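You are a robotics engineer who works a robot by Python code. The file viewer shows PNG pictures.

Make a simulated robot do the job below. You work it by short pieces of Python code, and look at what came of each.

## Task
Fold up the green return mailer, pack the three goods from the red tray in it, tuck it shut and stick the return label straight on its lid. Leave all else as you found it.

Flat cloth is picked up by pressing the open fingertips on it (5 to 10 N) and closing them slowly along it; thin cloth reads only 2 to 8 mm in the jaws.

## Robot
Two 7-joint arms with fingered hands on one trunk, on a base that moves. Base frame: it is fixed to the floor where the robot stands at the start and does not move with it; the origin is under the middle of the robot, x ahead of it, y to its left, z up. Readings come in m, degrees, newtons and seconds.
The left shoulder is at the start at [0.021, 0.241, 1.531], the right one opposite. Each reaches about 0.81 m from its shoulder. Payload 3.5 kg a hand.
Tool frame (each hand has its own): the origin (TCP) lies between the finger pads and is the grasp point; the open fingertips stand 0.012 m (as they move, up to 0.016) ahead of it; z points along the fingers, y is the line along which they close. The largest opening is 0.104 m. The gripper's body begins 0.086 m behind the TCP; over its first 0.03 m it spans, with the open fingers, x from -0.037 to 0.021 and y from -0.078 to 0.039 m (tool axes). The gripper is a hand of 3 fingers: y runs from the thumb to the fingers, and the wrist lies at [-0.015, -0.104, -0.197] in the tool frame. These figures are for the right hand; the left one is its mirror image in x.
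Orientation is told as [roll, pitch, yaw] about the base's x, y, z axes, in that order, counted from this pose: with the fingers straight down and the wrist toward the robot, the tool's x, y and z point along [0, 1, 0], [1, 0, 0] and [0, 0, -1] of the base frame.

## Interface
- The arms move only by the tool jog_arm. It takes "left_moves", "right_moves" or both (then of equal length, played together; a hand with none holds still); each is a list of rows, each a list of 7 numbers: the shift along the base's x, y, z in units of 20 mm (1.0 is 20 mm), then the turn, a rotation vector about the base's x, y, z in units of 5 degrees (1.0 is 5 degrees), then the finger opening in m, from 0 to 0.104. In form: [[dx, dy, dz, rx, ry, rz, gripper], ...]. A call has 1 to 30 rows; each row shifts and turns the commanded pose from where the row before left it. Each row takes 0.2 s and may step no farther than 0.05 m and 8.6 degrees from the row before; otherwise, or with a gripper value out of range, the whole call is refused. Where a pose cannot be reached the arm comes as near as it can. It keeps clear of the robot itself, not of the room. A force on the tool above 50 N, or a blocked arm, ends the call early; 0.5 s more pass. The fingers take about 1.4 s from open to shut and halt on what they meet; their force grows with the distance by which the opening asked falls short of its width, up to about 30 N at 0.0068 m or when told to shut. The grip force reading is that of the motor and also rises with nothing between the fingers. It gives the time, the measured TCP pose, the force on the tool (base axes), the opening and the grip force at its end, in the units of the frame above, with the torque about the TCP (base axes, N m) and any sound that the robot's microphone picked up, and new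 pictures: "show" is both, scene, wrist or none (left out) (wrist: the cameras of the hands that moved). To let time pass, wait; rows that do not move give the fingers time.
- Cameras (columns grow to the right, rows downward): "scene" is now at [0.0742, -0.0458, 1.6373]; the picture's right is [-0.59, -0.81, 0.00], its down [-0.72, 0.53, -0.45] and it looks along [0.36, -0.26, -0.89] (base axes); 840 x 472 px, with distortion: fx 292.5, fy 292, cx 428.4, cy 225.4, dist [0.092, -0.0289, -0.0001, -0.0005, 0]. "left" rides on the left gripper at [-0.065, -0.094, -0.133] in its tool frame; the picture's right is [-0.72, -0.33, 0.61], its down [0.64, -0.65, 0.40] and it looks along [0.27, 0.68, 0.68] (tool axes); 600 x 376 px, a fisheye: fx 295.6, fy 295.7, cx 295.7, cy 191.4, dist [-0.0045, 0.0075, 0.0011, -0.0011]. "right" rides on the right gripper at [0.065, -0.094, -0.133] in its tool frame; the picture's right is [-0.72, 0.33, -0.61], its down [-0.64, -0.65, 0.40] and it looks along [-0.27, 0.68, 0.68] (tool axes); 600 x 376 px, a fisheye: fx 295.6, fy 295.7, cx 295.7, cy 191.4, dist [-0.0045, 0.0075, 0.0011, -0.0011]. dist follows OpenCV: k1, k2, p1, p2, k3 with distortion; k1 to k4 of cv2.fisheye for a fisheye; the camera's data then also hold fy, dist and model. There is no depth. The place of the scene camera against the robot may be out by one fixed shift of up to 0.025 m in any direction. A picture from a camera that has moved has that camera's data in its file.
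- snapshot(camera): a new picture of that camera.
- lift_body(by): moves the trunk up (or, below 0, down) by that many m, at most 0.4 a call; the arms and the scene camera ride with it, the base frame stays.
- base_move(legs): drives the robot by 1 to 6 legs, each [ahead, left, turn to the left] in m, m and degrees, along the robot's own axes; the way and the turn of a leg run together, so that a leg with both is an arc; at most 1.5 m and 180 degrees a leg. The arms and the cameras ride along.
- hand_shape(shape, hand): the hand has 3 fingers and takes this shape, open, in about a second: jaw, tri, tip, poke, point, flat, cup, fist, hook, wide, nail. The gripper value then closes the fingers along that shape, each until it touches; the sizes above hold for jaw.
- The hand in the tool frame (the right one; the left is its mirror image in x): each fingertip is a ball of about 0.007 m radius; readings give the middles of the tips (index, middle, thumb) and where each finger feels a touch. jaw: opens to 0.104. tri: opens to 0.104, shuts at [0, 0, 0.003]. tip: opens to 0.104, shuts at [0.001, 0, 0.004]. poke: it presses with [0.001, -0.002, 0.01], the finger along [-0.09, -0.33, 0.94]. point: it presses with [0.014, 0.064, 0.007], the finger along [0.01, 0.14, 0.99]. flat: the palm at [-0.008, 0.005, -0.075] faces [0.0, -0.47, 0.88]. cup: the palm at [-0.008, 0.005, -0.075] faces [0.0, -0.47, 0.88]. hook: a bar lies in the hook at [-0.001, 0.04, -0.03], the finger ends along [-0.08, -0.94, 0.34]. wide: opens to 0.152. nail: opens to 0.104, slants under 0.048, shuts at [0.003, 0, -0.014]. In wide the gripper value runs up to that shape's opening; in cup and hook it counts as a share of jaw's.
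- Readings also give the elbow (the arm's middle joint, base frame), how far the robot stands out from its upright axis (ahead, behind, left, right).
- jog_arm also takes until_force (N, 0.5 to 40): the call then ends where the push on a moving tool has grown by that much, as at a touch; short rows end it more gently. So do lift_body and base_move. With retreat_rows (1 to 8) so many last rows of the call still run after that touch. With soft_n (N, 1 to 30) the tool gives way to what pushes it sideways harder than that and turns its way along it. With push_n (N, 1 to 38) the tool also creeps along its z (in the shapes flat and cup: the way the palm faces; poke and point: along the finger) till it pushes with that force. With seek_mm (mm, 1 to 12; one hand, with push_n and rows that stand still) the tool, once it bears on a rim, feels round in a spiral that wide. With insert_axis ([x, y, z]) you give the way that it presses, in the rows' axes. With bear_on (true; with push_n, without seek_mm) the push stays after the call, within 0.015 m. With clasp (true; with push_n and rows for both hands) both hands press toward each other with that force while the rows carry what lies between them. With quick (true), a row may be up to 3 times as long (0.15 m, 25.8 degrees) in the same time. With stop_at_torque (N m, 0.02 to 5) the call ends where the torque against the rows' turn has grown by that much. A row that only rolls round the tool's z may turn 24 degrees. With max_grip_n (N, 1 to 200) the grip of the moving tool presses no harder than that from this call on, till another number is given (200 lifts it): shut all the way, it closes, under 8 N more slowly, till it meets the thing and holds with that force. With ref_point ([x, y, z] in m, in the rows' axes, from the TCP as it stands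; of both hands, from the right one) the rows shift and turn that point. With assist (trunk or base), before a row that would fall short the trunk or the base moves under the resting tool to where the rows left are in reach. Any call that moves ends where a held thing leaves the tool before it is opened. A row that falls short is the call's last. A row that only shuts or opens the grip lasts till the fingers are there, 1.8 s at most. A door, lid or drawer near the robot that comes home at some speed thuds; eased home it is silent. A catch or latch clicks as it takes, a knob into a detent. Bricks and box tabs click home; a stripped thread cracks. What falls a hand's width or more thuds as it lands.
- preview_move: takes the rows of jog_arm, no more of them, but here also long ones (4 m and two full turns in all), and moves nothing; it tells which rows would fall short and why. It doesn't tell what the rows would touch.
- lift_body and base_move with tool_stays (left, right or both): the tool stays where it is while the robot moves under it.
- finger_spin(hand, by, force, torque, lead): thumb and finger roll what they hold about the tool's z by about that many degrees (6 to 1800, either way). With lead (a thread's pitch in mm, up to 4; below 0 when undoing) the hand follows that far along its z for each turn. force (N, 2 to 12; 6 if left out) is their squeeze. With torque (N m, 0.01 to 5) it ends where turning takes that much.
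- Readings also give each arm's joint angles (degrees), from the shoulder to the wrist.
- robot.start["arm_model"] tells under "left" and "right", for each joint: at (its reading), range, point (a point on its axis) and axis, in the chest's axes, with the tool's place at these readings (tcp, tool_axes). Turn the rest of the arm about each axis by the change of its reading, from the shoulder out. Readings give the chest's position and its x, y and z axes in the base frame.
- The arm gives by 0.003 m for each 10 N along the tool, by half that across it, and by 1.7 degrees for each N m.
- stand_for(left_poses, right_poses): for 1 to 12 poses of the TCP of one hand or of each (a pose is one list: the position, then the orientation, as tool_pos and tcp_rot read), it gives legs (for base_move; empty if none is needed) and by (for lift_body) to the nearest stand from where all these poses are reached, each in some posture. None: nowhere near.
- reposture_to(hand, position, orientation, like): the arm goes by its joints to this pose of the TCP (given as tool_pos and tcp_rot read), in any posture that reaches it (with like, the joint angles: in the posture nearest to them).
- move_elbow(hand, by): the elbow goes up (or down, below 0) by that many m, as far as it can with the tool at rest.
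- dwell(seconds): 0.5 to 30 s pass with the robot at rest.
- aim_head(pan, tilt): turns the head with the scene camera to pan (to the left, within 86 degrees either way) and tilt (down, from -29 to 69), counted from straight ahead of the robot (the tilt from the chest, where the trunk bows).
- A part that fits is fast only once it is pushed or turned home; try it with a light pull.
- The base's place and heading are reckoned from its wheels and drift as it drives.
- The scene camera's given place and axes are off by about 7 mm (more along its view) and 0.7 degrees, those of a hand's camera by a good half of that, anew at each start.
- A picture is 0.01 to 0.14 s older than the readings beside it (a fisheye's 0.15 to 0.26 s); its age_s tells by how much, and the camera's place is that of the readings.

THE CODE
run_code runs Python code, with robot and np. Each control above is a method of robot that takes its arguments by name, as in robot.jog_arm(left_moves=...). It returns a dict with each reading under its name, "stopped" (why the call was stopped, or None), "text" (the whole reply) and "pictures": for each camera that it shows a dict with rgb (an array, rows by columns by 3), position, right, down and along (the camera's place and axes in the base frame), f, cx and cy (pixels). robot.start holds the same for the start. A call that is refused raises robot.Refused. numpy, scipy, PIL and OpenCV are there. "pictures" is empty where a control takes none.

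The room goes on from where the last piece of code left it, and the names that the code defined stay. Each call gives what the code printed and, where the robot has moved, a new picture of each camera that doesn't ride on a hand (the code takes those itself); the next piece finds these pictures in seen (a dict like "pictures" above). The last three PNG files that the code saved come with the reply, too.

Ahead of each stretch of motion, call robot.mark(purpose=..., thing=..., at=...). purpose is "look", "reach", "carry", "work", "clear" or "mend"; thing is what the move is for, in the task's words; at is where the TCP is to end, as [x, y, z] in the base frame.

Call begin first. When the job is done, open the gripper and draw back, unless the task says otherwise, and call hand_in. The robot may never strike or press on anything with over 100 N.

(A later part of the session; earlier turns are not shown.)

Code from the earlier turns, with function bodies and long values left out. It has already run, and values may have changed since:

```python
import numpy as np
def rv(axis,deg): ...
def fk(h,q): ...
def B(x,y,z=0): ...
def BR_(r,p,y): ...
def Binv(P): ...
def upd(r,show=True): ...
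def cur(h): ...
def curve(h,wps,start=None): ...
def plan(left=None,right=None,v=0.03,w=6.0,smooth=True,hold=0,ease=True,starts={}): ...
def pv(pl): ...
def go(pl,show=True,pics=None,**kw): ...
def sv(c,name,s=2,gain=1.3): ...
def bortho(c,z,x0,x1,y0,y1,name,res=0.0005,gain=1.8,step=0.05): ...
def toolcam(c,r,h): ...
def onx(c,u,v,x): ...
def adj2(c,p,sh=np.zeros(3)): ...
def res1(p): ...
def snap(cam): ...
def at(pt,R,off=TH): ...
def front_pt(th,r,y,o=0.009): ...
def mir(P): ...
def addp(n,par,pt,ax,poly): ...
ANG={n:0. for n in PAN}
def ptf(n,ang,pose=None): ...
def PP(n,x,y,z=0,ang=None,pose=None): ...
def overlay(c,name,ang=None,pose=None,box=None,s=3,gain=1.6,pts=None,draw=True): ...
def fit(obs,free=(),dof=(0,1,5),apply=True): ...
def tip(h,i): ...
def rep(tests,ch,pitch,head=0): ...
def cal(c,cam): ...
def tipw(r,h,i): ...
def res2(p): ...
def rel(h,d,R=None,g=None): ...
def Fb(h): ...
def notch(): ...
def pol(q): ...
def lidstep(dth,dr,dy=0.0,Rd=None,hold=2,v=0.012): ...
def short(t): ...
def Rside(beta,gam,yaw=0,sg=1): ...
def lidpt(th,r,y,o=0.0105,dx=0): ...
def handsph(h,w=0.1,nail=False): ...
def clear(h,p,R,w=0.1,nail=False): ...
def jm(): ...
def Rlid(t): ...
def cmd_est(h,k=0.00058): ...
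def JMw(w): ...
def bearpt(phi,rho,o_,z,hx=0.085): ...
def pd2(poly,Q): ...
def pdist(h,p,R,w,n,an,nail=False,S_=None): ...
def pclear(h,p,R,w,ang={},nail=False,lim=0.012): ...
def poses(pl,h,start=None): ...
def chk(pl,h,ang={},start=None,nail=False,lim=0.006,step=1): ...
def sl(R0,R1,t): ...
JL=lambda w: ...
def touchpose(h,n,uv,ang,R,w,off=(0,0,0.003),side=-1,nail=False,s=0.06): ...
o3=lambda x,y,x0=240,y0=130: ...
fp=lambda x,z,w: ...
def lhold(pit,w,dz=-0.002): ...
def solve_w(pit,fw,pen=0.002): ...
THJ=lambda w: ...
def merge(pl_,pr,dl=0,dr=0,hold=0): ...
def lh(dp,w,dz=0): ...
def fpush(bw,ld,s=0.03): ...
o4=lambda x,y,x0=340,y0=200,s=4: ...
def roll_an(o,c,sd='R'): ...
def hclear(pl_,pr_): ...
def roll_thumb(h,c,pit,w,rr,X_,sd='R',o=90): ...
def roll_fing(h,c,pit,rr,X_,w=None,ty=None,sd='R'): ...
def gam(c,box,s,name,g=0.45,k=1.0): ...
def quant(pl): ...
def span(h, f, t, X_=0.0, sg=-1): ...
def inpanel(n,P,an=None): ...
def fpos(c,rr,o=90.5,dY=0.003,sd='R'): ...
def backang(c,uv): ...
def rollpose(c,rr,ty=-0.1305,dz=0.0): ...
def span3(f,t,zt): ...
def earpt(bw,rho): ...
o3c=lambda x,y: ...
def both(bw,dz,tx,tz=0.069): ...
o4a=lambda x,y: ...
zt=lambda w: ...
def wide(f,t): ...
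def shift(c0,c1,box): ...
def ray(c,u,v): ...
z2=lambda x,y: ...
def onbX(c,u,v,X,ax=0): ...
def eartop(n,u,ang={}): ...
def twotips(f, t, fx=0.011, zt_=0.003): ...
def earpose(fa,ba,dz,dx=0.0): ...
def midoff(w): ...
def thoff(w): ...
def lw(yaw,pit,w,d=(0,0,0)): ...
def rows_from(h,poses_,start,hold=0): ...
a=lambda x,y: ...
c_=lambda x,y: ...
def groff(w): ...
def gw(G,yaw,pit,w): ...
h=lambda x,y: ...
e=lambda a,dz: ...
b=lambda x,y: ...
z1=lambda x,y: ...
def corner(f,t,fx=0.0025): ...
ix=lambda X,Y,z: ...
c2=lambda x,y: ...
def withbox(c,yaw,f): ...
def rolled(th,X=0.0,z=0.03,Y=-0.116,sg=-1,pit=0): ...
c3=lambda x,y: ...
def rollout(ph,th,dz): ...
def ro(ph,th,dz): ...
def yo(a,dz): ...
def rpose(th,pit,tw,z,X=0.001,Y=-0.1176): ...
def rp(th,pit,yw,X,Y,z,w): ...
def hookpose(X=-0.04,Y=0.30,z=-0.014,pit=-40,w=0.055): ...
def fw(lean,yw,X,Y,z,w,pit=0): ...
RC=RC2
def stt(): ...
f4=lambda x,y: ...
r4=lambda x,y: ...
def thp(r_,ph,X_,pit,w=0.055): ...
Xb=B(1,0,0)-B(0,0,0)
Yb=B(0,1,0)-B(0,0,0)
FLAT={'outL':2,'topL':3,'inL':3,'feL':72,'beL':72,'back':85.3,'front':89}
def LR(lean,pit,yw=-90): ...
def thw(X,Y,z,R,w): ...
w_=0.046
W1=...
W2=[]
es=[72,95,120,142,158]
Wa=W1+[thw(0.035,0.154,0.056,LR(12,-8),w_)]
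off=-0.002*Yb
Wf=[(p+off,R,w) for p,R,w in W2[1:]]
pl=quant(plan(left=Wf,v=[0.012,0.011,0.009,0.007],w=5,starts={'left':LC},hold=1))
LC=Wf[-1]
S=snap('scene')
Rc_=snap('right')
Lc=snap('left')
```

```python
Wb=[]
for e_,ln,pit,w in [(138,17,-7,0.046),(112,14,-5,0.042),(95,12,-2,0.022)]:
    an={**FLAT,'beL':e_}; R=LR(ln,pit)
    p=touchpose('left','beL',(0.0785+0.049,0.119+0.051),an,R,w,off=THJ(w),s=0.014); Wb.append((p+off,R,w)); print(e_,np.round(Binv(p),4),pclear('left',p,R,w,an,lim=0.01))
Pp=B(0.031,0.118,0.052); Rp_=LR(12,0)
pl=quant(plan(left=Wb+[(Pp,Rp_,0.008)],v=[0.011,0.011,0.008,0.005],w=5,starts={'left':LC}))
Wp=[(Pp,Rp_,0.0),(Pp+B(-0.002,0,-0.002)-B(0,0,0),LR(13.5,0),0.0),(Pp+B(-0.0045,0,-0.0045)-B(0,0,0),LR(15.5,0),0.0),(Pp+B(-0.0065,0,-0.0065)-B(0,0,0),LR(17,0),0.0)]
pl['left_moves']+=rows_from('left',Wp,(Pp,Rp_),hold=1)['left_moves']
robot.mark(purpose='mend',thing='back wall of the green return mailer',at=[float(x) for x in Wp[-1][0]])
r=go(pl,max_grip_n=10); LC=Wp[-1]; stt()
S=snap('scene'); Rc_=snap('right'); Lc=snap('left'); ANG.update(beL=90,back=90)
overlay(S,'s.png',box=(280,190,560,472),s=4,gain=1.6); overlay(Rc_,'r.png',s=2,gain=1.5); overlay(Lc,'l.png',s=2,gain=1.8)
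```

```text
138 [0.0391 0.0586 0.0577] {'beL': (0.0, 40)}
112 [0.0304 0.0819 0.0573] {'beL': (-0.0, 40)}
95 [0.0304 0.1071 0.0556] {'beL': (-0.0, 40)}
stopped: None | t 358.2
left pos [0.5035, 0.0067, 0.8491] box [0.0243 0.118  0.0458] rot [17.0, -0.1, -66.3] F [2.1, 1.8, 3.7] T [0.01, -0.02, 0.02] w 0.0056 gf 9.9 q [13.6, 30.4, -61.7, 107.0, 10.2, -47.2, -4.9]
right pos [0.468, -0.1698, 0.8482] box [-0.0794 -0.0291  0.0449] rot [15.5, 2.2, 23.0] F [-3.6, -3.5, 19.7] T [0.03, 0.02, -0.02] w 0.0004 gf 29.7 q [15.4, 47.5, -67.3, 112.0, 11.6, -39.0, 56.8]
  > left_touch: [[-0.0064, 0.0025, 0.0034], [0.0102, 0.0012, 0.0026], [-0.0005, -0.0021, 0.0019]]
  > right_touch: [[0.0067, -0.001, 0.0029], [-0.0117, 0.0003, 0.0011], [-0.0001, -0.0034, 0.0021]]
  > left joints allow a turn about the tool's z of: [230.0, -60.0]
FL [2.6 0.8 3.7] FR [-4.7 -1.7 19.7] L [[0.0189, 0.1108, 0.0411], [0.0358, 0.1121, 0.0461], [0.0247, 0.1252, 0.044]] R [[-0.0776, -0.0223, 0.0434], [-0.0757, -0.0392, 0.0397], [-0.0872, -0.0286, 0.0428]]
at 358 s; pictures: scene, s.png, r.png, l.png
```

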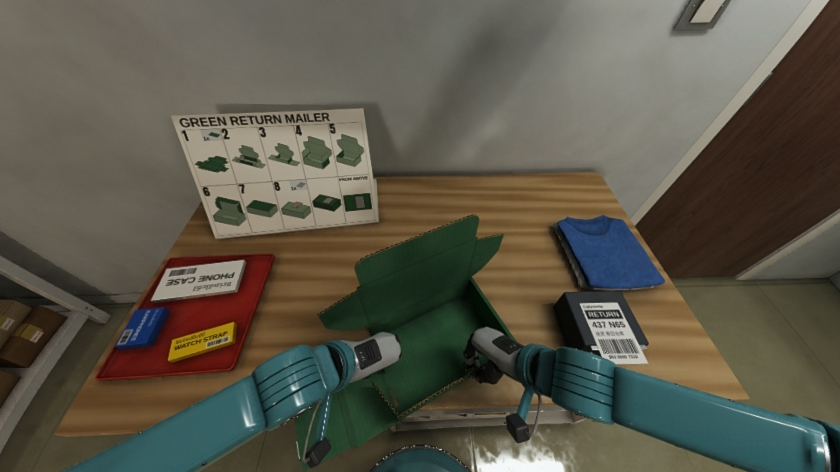

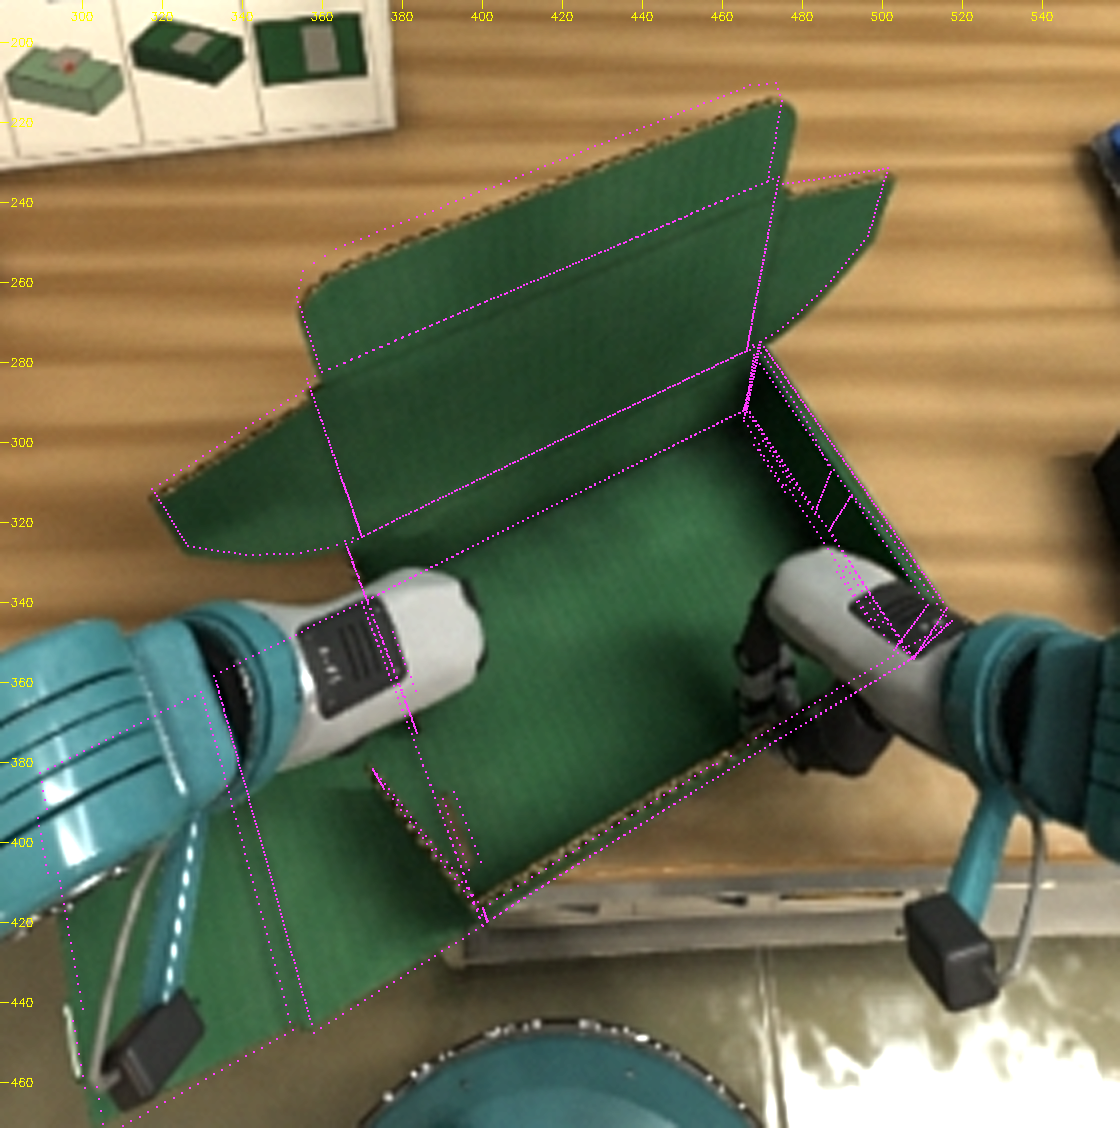

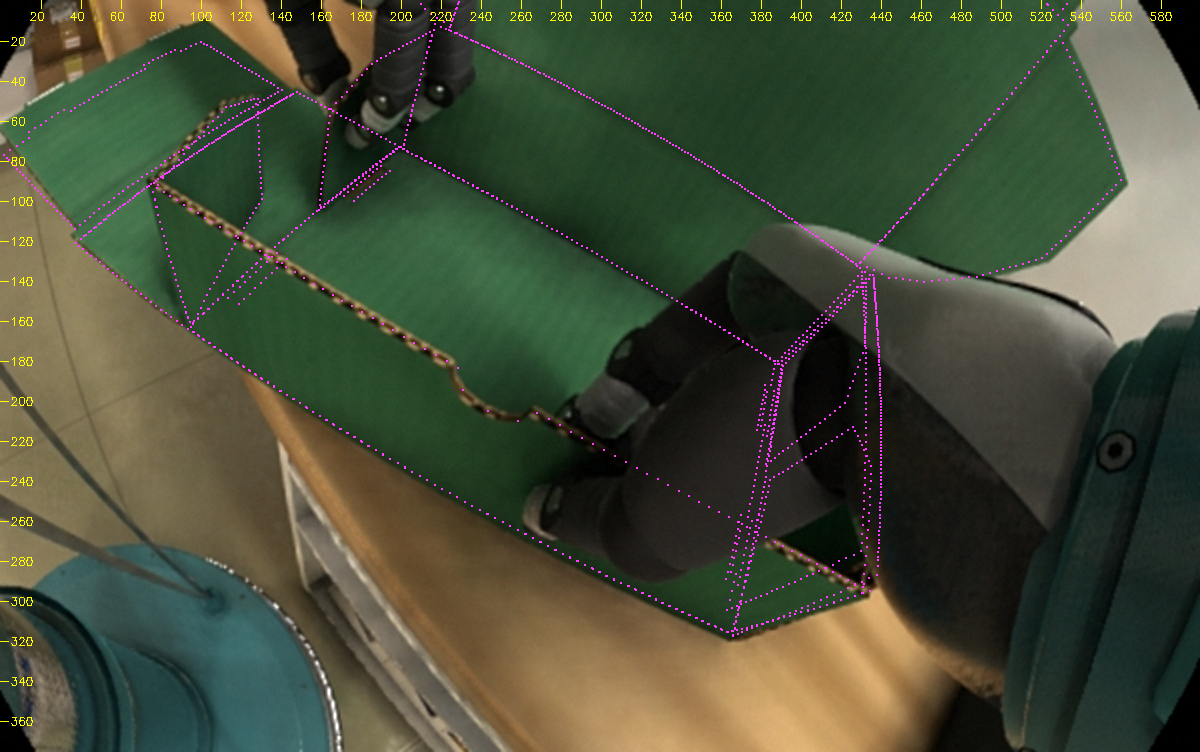

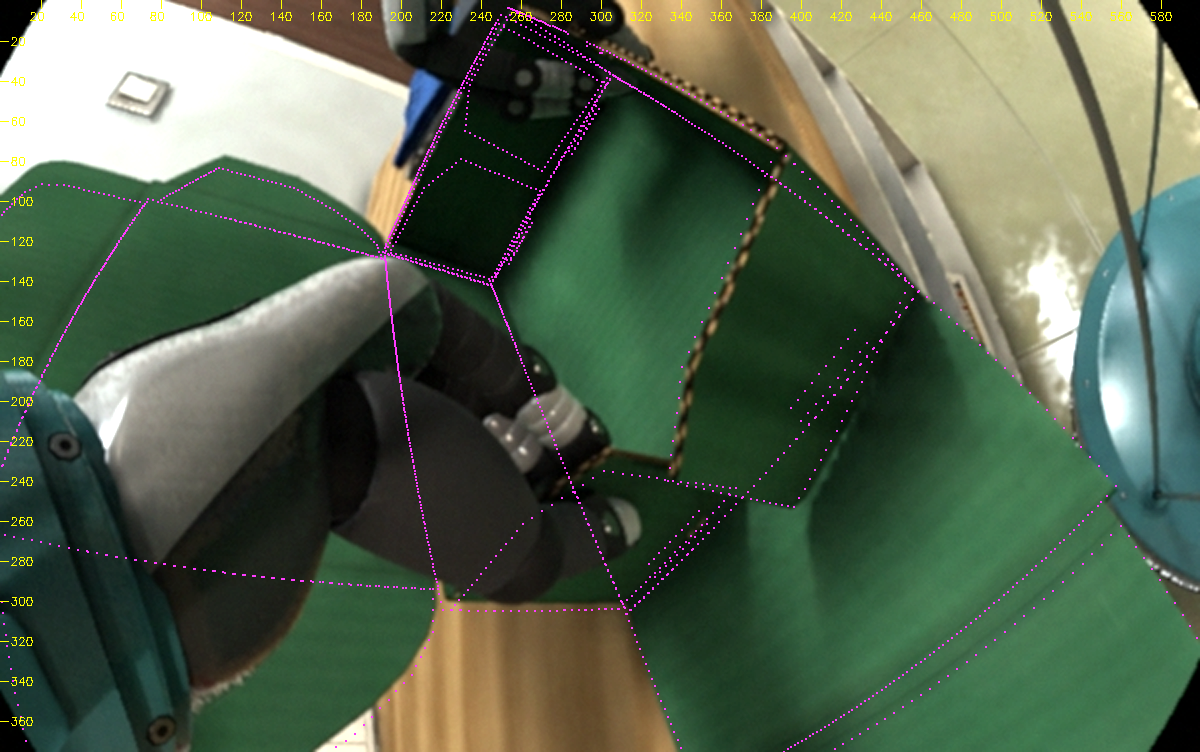

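```python
FL2={**FLAT,'front':85.5,'back':91,'beL':88}
w_=0.034
W1=[(LC[0]+[0,0,0.004],LR(15,0),0.024),(B(0.02,0.121,0.082),LR(10,-2),0.04),(B(-0.008,0.128,0.094),LR(2,-4),0.044),thw(-0.036,0.16,0.074,LR(-5,-6),0.044)]
W2=[]
for e_,ln,w in [(72,-6,0.04),(95,-7,w_),(120,-8,w_),(142,-9,w_),(158,-10,w_)]:
    an={**FL2,'feL':e_}; R=LR(ln,-6)
    p=touchpose('left','feL',(-0.0785-0.049,0.119+0.052),an,R,w,off=THJ(w),s=0.014)+off; W2.append((p,R,w))
    print(e_,np.round(Binv(p+R@THJ(w)),4),pclear('left',p-off,R,w,an,lim=0.012),hclear((p,R,w),(*cur('right'),0.0)))
W2[-1]=(W2[-1][0]-0.001*Xb,)+W2[-1][1:]
pl=quant(plan(left=W1+W2,v=[0.002,0.014,0.016,0.016,0.01,0.011,0.011,0.009,0.007],w=5,starts={'left':LC},hold=1)); pv(pl)
for i,(p,R,g) in enumerate(poses(pl,'left',LC)):
    if i<15: print(i,np.round(Binv(p),3),round(g,3),pclear('left',p,R,g,FL2,lim=0.006))
```

```text
72 [-0.0363  0.1431  0.0525] {'feL': (-0.0, 40)} 0.095
95 [-0.0298  0.1229  0.053 ] {'feL': (0.0, 40)} 0.081
120 [-0.0322  0.1001  0.0528] {'feL': (0.0, 40)} 0.059
142 [-0.0422  0.0825  0.052 ] {'feL': (-0.0, 40)} 0.041
158 [-0.0532  0.0727  0.0511] {'feL': (0.0, 40)} 0.031
22 rows: every row is in reach
left fingertips at the last pose, as now bent (base frame): [[0.456, -0.097, 0.857], [0.471, -0.089, 0.854], [0.455, -0.082, 0.855]]
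0 [0.025 0.118 0.046] 0.006 {'beL': (-0.0035, 40)}
1 [0.025 0.118 0.048] 0.017 {'beL': (0.0023, 40)}
2 [0.024 0.118 0.052] 0.027 {}
3 [0.023 0.119 0.067] 0.033 {}
4 [0.02  0.121 0.082] 0.04 {}
5 [0.01  0.124 0.09 ] 0.044 {}
6 [-0.007  0.128  0.094] 0.044 {}
7 [-0.023  0.131  0.09 ] 0.044 {}
8 [-0.035  0.132  0.08 ] 0.044 {}
9 [-0.036  0.128  0.071] 0.04 {}
10 [-0.036  0.122  0.061] 0.04 {'feL': (0.0036, 40)}
11 [-0.036  0.116  0.057] 0.04 {'feL': (-0.0026, 40)}
12 [-0.031  0.106  0.057] 0.034 {'feL': (-0.0081, 38)}
13 [-0.029  0.096  0.057] 0.034 {'feL': (-0.0, 37)}
14 [-0.029  0.085  0.057] 0.034 {}
at 358 s; pictures: scene
```

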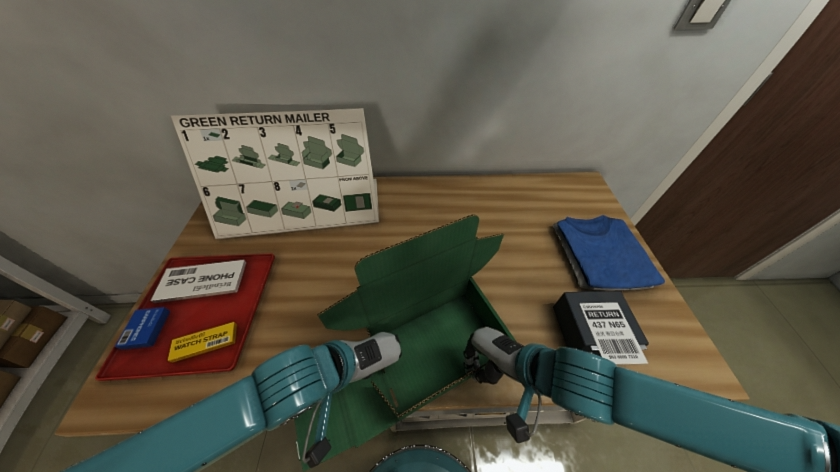

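```python
W1=[(LC[0]+[0,0,0.004],LR(15,0),0.026),(B(0.014,0.124,0.054),LR(9,-2),0.05),(B(-0.012,0.13,0.056),LR(1,-4),0.05),(B(-0.034,0.126,0.056),LR(-5,-6),0.046)]
pl=quant(plan(left=W1+W2[1:],v=[0.002,0.006,0.013,0.011,0.011,0.011,0.009,0.007],w=5,starts={'left':LC},hold=1)); pv(pl)
for i,(p,R,g) in enumerate(poses(pl,'left',LC)):
    if i<12: print(i,np.round(Binv(p),3),round(g,3),pclear('left',p,R,g,FL2,lim=0.006))
robot.mark(purpose='mend',thing='front left ear of the green return mailer',at=[float(x) for x in W2[-1][0]])
r=go(pl,max_grip_n=200); LC=W2[-1]; stt()
S=snap('scene'); Rc_=snap('right'); Lc=snap('left'); ANG.update(beL=87,back=90,feL=158)
overlay(S,'s.png',box=(280,190,560,472),s=4,gain=1.6); overlay(Rc_,'r.png',s=2,gain=1.5); overlay(Lc,'l.png',s=2,gain=1.8)
```

```text
20 rows: every row is in reach
left fingertips at the last pose, as now bent (base frame): [[0.456, -0.097, 0.857], [0.471, -0.089, 0.854], [0.455, -0.082, 0.855]]
0 [0.025 0.118 0.046] 0.006 {'beL': (-0.0032, 40)}
1 [0.025 0.118 0.048] 0.019 {'beL': (0.003, 40)}
2 [0.024 0.118 0.05 ] 0.03 {}
3 [0.019 0.121 0.053] 0.041 {}
4 [0.013 0.125 0.054] 0.05 {}
5 [0.001 0.128 0.055] 0.05 {}
6 [-0.012  0.13   0.056] 0.05 {}
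7 [-0.025  0.13   0.056] 0.046 {}
8 [-0.034  0.127  0.056] 0.046 {}
9 [-0.034  0.118  0.056] 0.042 {'feL': (-0.0, 40)}
10 [-0.03   0.107  0.057] 0.037 {'feL': (-0.0085, 38)}
11 [-0.029  0.096  0.057] 0.034 {'feL': (-0.0001, 37)}
stopped: None | t 362.5
left pos [0.4587, -0.087, 0.8572] box [-0.0545  0.0504  0.0539] rot [-10.0, -5.8, -65.3] F [0.2, 0.8, 0.3] T [0.03, -0.01, -0.02] w 0.0346 gf 0.0 q [20.7, 23.1, -65.8, 98.1, 40.6, -43.1, -6.5]
right pos [0.4682, -0.1697, 0.848] box [-0.0792 -0.0291  0.0447] rot [15.5, 2.2, 23.0] F [-4.2, -3.6, 19.0] T [0.0, 0.04, -0.03] w 0.0004 gf 30.1 q [15.4, 47.4, -67.3, 112.0, 11.5, -39.0, 56.8]
  > left_touch: [-, -, [-0.0068, -0.0216, 0.0051]]
  > right_touch: [[0.0064, -0.0006, 0.0037], [-0.0116, -0.0006, 0.0022], [-0.0004, -0.0029, 0.0022]]
  > left joints allow a turn about the tool's z of: [180.0, -60.0]
FL [0.5 0.7 0.3] FR [-5.3 -1.6 19. ] L [[-0.0609, 0.0266, 0.0534], [-0.0441, 0.0264, 0.0505], [-0.0549, 0.0735, 0.0483]] R [[-0.0774, -0.0223, 0.0432], [-0.0755, -0.0392, 0.0395], [-0.087, -0.0286, 0.0426]]
at 363 s; pictures: scene, s.png, r.png, l.png
```

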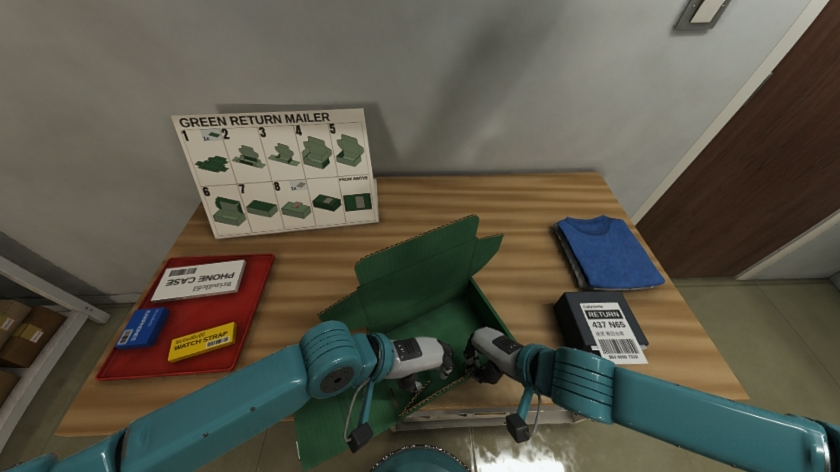

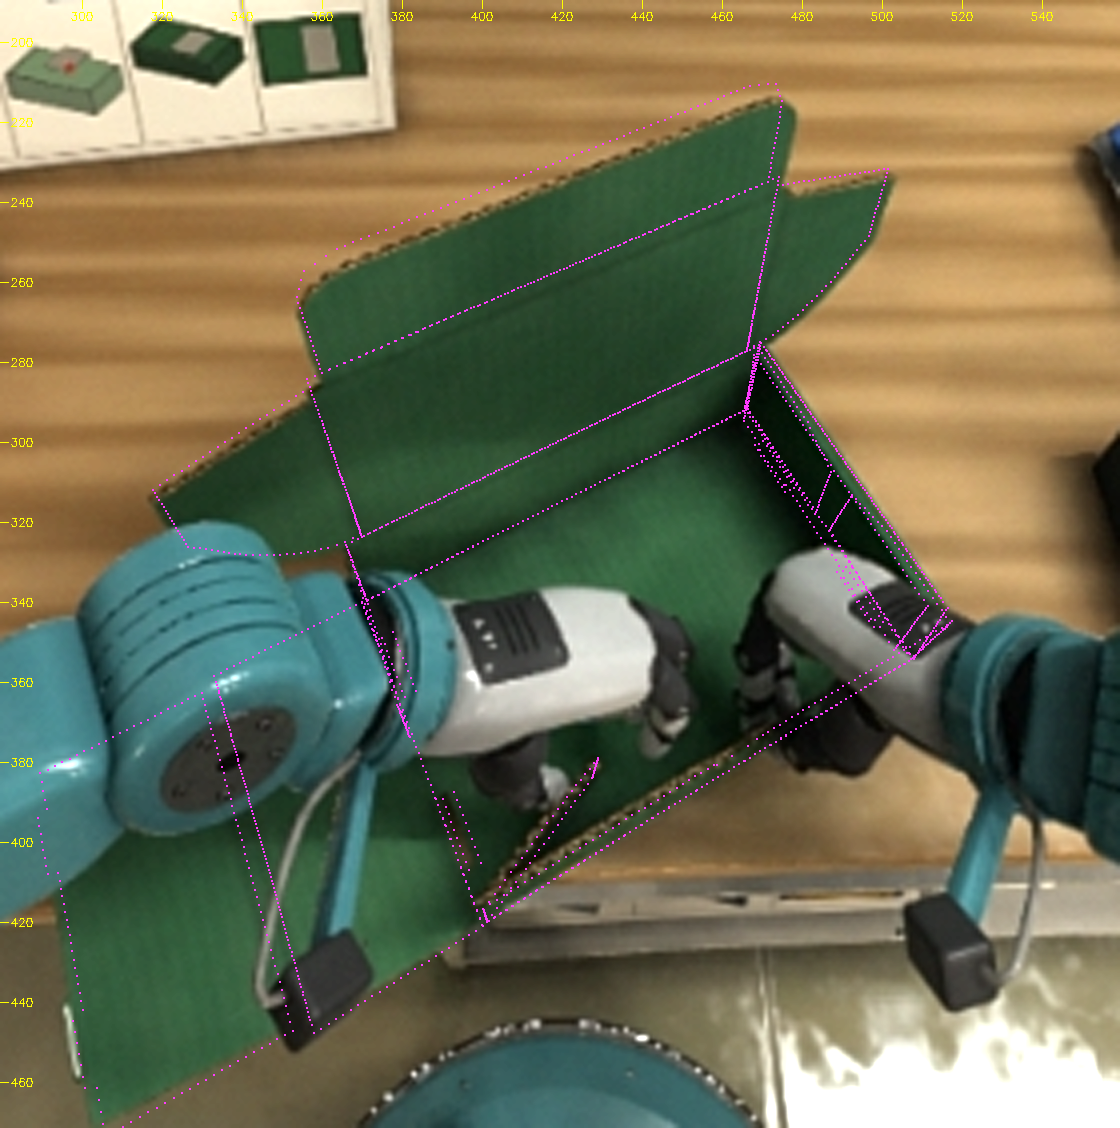

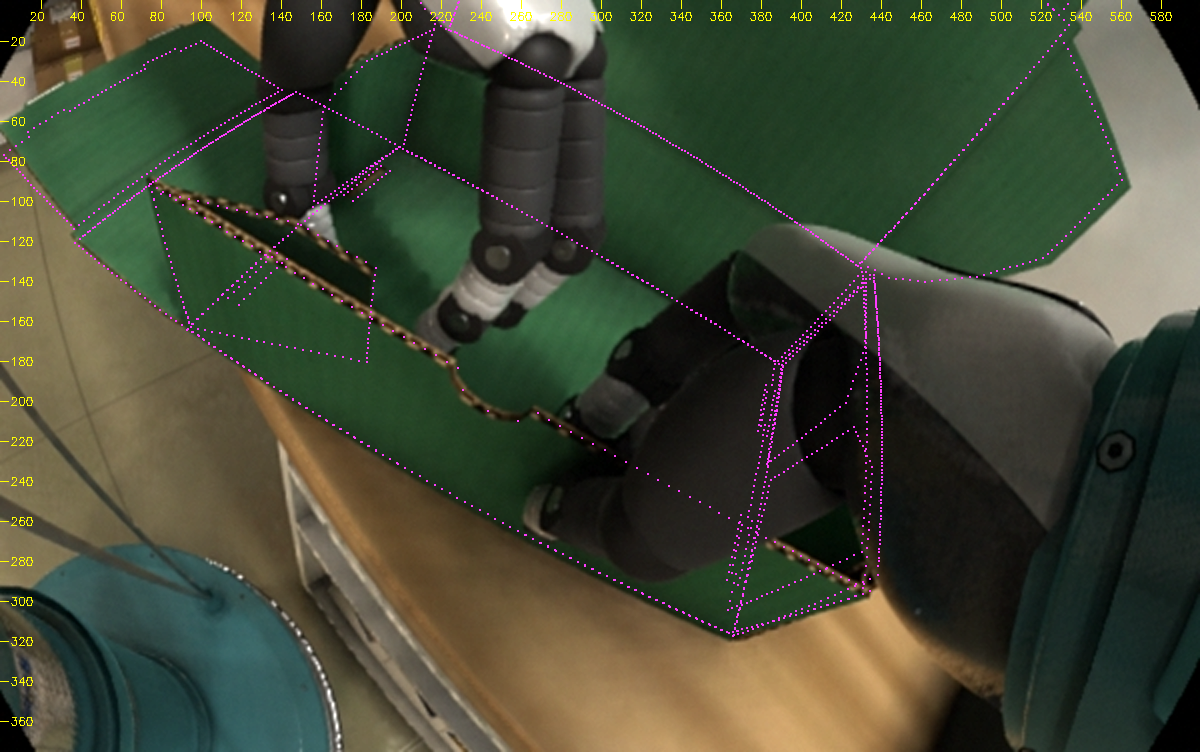

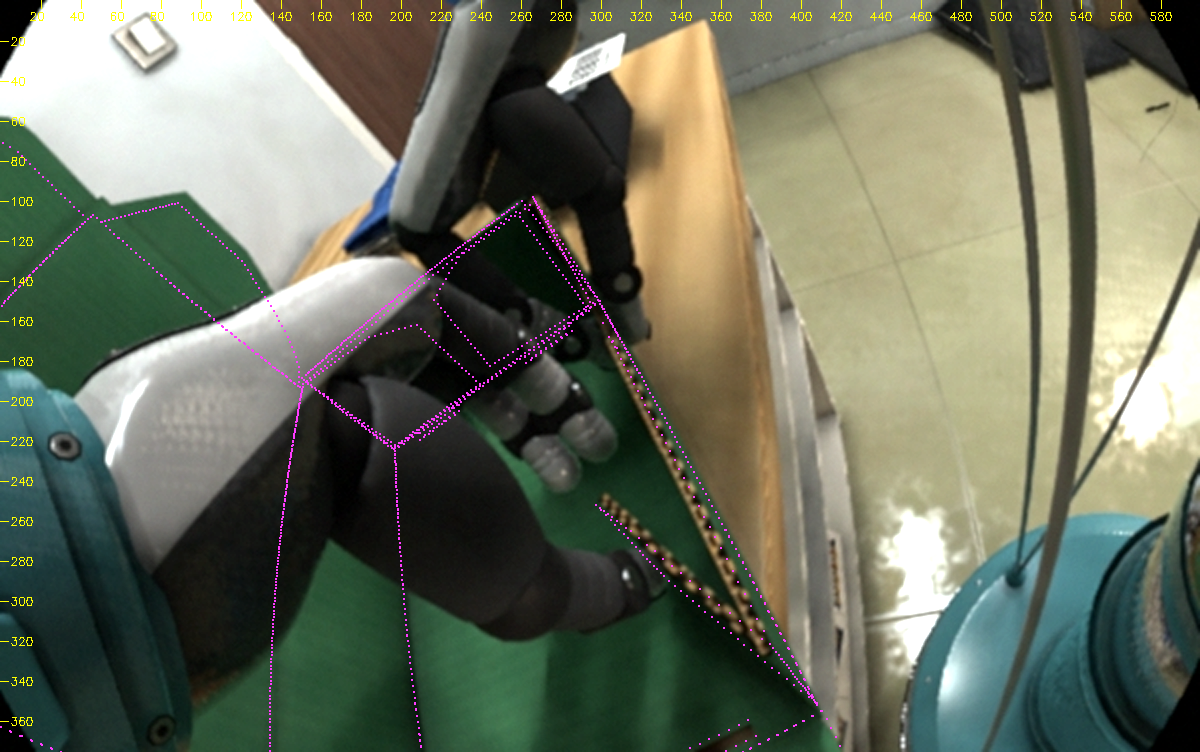

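```python
ANG.update(topL=6,inL=6,outL=2)
fit([(Rc_,'ibL',102.5,9),(Rc_,'ifL',-0.5,61),(Rc_,'ofL',35.3,117),(S,'ifL',303.5,470.5)],free=['outL','inL'],dof=())
c0=ANG['topL']+ANG['inL']; o0=ANG['outL']
Wb=[]
for e_,ln,zz,w in [(138,-8,0.052,0.034),(114,-6,0.058,0.034)]:
    an={**FL2,'feL':e_}; R=LR(ln,-8)
    Wb.append((touchpose('left','feL',(-0.0785-zz,0.119+0.052),an,R,w,off=THJ(w),s=0.014)+off,R,w))
Wb+=[thw(-0.029,0.135,0.086,LR(-3,-15),0.04),thw(-0.026,0.225,0.088,LR(0,-28),0.055),thw(-0.024,0.298,0.04,LR(0,-38),0.055)]
an0={'outL':o0,'topL':c0/2,'inL':c0/2,'feL':86}
R=LR(0,-40); ph=touchpose('left','inL',(-0.024,0.262),an0,R,0.055,off=THJ(0.055),s=0.03); print(np.round(Binv(ph+R@THJ(0.055)),3))
Wb+=[(ph+0.03*Yb+[0,0,-0.001],R,0.055),(ph+0.002*Yb+[0,0,-0.002],R,0.055)]
plL=plan(left=Wb,v=[0.01,0.013,0.018,0.028,0.024,0.016,0.011],w=5,starts={'left':LC})
for i,(p,R_,g) in enumerate(poses(plL,'left',LC)):
    if i>4: print(i,np.round(Binv(p+R_@THJ(g)),3),round(g,3),pclear('left',p,R_,g,an0,lim=0.008))
RC2=(RC[0]+0.0045*Xb+[0,0,-0.001],rv(Yb,1.0)@RC[1],0.0)
plR=plan(right=[RC2],v=0.0012,starts={'right':RC})
pl=quant(merge(plL,plR,dr=8,hold=0)); pv(pl)
```

```text
pose [0. 0. 0. 0. 0. 0.] {'outL': np.float64(5.5), 'inL': np.float64(7.5)}
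res [[-0.5, -2.1], [-1.3, 0.8], [0.5, 0.0], [1.1, 1.2]]
{'c': array([ 0.5289, -0.1111,  0.8033]), 'yaw': np.float64(23.835761472332724)}
[-0.024  0.265  0.009]
5 [-0.029  0.125  0.08 ] 0.038 {'feL': (0.0003, 40)}
6 [-0.029  0.141  0.087] 0.041 {}
7 [-0.028  0.168  0.089] 0.046 {}
8 [-0.027  0.199  0.09 ] 0.051 {}
9 [-0.026  0.226  0.088] 0.055 {}
10 [-0.025  0.251  0.081] 0.055 {}
11 [-0.025  0.275  0.068] 0.055 {}
12 [-0.024  0.293  0.052] 0.055 {}
13 [-0.024  0.298  0.037] 0.055 {}
14 [-0.024  0.296  0.018] 0.055 {}
15 [-0.024  0.294  0.008] 0.055 {'table': 0.018}
16 [-0.024  0.287  0.008] 0.055 {'table': 0.015}
17 [-0.024  0.274  0.007] 0.055 {'inL': (0.008, 37), 'table': 0.011}
18 [-0.024  0.267  0.007] 0.055 {'inL': (0.0026, 35), 'table': 0.008}
19 rows: every row is in reach
left fingertips at the last pose, as now bent (base frame): [[0.411, 0.078, 0.846], [0.426, 0.085, 0.846], [0.401, 0.115, 0.816]]
right fingertips at the last pose, as now bent (base frame): [[0.472, -0.163, 0.836], [0.479, -0.178, 0.833], [0.464, -0.173, 0.836]]
at 363 s; pictures: scene
```

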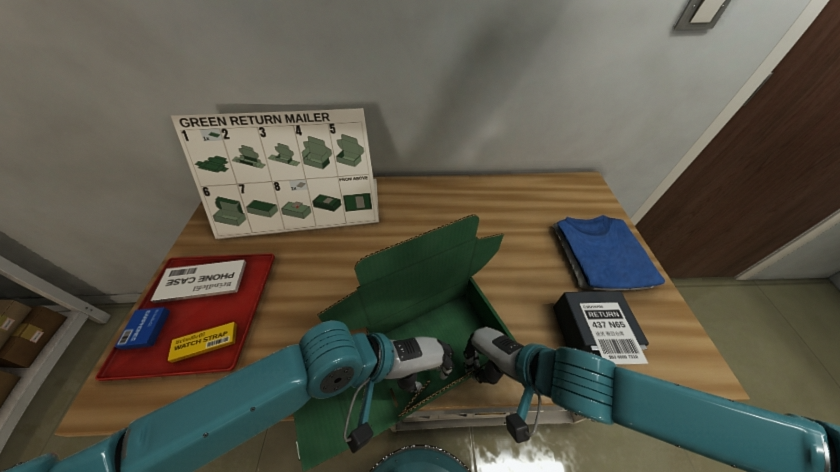

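```python
robot.mark(purpose='reach',thing='left side wall of the green return mailer',at=[float(x) for x in Wb[-1][0]])
r=go(pl); LC=Wb[-1]; RC=RC2; stt()
S=snap('scene'); Rc_=snap('right'); Lc=snap('left'); ANG.update(beL=87,back=91,feL=87,front=90)
overlay(S,'s.png',box=(280,190,560,472),s=4,gain=1.6); overlay(Rc_,'r.png',s=2,gain=1.5); overlay(Lc,'l.png',s=2,gain=1.8)
```

```text
stopped: None | t 366.8
left pos [0.4085, 0.1001, 0.8347] box [-0.0248  0.2418  0.0314] rot [0.1, -40.0, -66.4] F [0.2, 0.3, -0.7] T [0.0, 0.01, -0.02] w 0.0524 gf 0.0 q [23.6, 53.3, -97.8, 84.7, 34.1, 43.9, -3.2]
right pos [0.4731, -0.1683, 0.8469] box [-0.0742 -0.0298  0.0436] rot [15.6, 3.2, 23.2] F [-3.7, -4.7, 20.9] T [-0.01, 0.09, -0.03] w 0.0004 gf 30.5 q [17.0, 46.8, -68.0, 111.3, 13.8, -39.9, 55.8]
  > right_touch: [[0.0058, -0.0022, 0.0032], [-0.0106, 0.0, 0.002], [-0.0005, -0.0051, 0.0019]]
  > left joints allow a turn about the tool's z of: [120.0, -130.0]
  > right joints allow a turn about the tool's z of: [110.0, -30.0]
FL [ 0.3  0.2 -0.7] FR [-5.3 -2.8 20.9] L [[-0.0315, 0.2128, 0.0503], [-0.0137, 0.2132, 0.0499], [-0.024, 0.2668, 0.0072]] R [[-0.0724, -0.023, 0.0421], [-0.0705, -0.04, 0.0393], [-0.082, -0.0293, 0.0416]]
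at 367 s; pictures: scene, s.png, r.png, l.png
```

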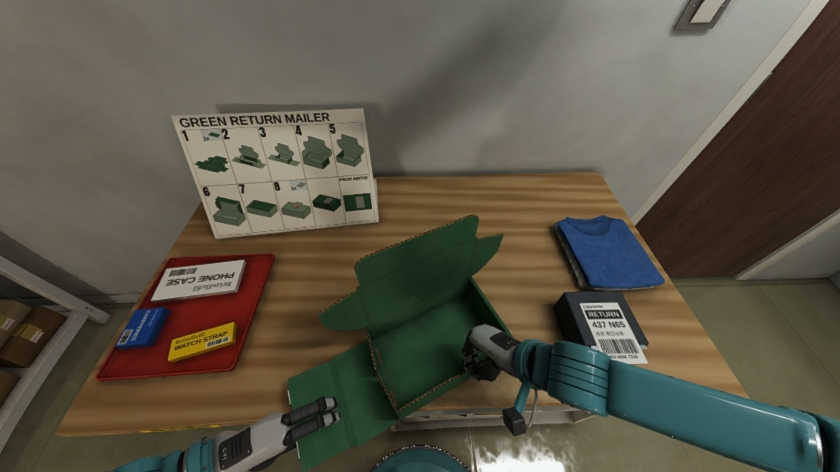

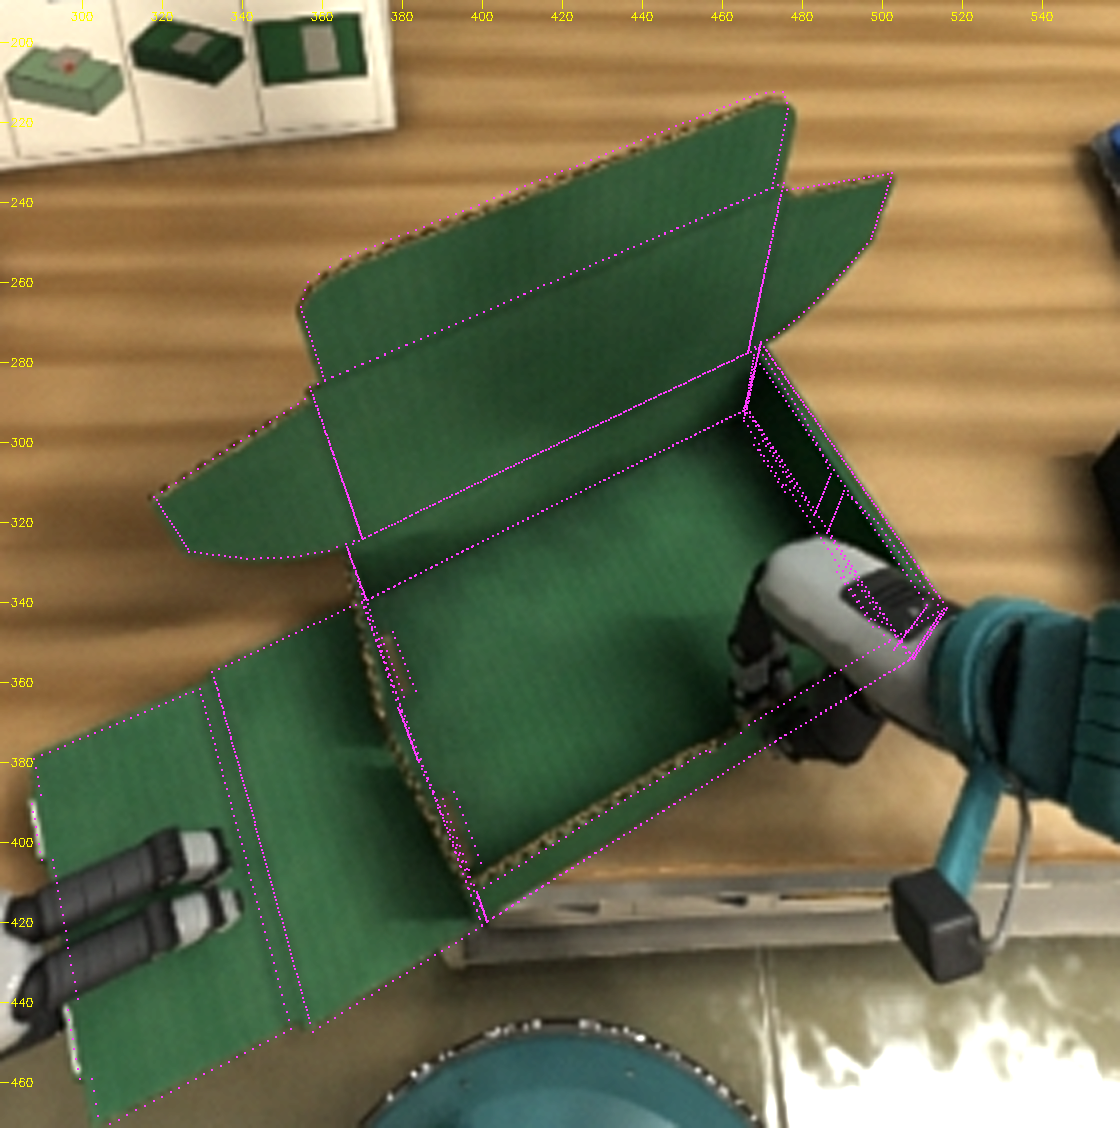

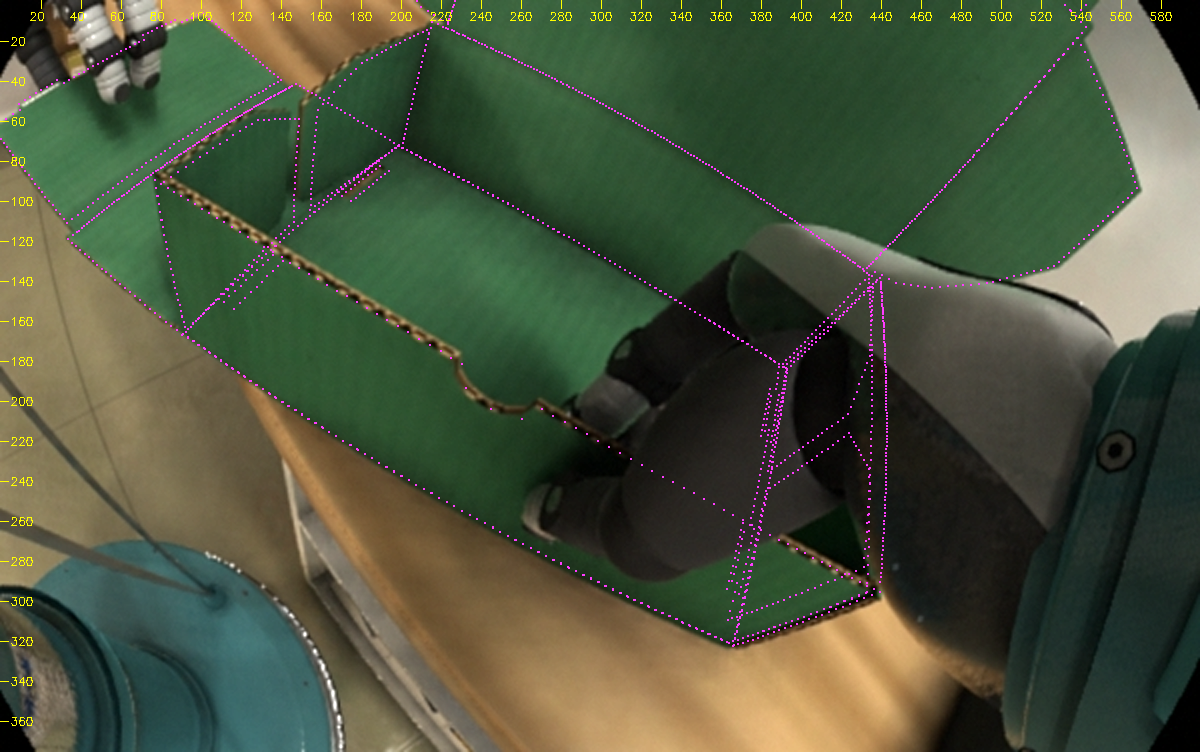

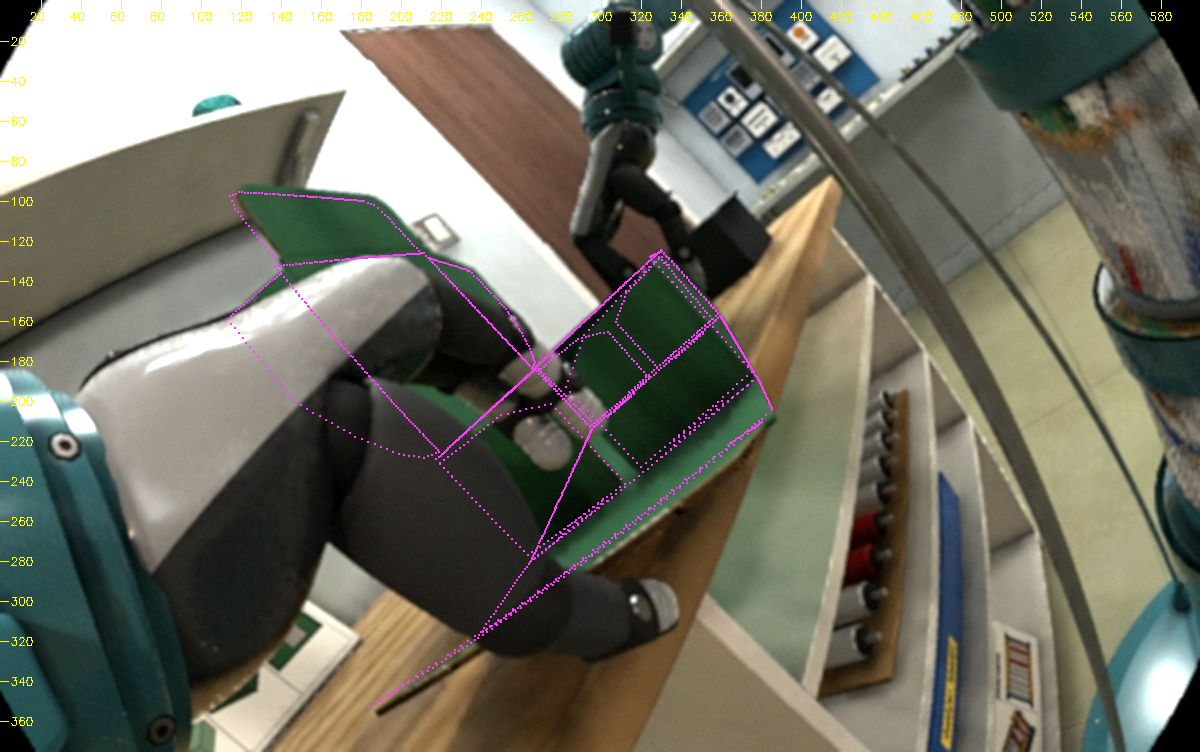

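```python
W=[thp(0.141,14,-0.023,-40),thp(0.139,28,-0.02,-40),thp(0.137,43,-0.015,-38),thp(0.135,58,-0.009,-35),thp(0.133,70,-0.005,-32)]
pl=quant(plan(left=W,v=[0.012,0.013,0.014,0.016,0.016],starts={'left':LC},hold=1))
robot.mark(purpose='work',thing='left side wall of the green return mailer',at=[float(x) for x in W[-1][0]])
r=go(pl); LC=W[-1]; stt()
S=snap('scene'); Rc_=snap('right'); Lc=snap('left'); ANG.update(outL=62,topL=14,inL=14,feL=88,beL=88)
overlay(S,'s.png',box=(280,190,560,472),s=4,gain=1.6); overlay(Rc_,'r.png',s=2,gain=1.5); overlay(Lc,'l.png',s=2,gain=1.8)
```

```text
stopped: None | t 370.1
left pos [0.4666, 0.0145, 0.9477] box [-0.0063  0.1401  0.1444] rot [0.1, -32.4, -66.2] F [-0.2, 1.4, -0.3] T [0.02, 0.02, 0.01] w 0.0539 gf 0.2 q [21.9, 55.3, -74.1, 116.8, 50.6, -0.9, -15.9]
right pos [0.4733, -0.1681, 0.8466] box [-0.0739 -0.0297  0.0433] rot [15.6, 2.9, 23.1] F [-3.6, -3.6, 19.5] T [0.04, 0.01, 0.0] w 0.0004 gf 30.3 q [16.9, 46.8, -67.9, 111.2, 13.6, -39.8, 55.8]
  > left_touch: [-, -, [-0.0004, -0.0295, 0.0068]]
  > right_touch: [[0.0061, -0.0017, 0.0033], [-0.0111, 0.0003, 0.0021], [0.0006, -0.0042, 0.0027]]
  > left joints allow a turn about the tool's z of: [0.0, -60.0]
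FL [ 0.4  1.4 -0.3] FR [-4.7 -1.8 19.5] L [[-0.0129, 0.1088, 0.1593], [0.0049, 0.1093, 0.159], [-0.0061, 0.168, 0.1233]] R [[-0.0721, -0.0229, 0.0418], [-0.0703, -0.0399, 0.039], [-0.0817, -0.0292, 0.0413]]
at 370 s; pictures: scene, s.png, r.png, l.png
```

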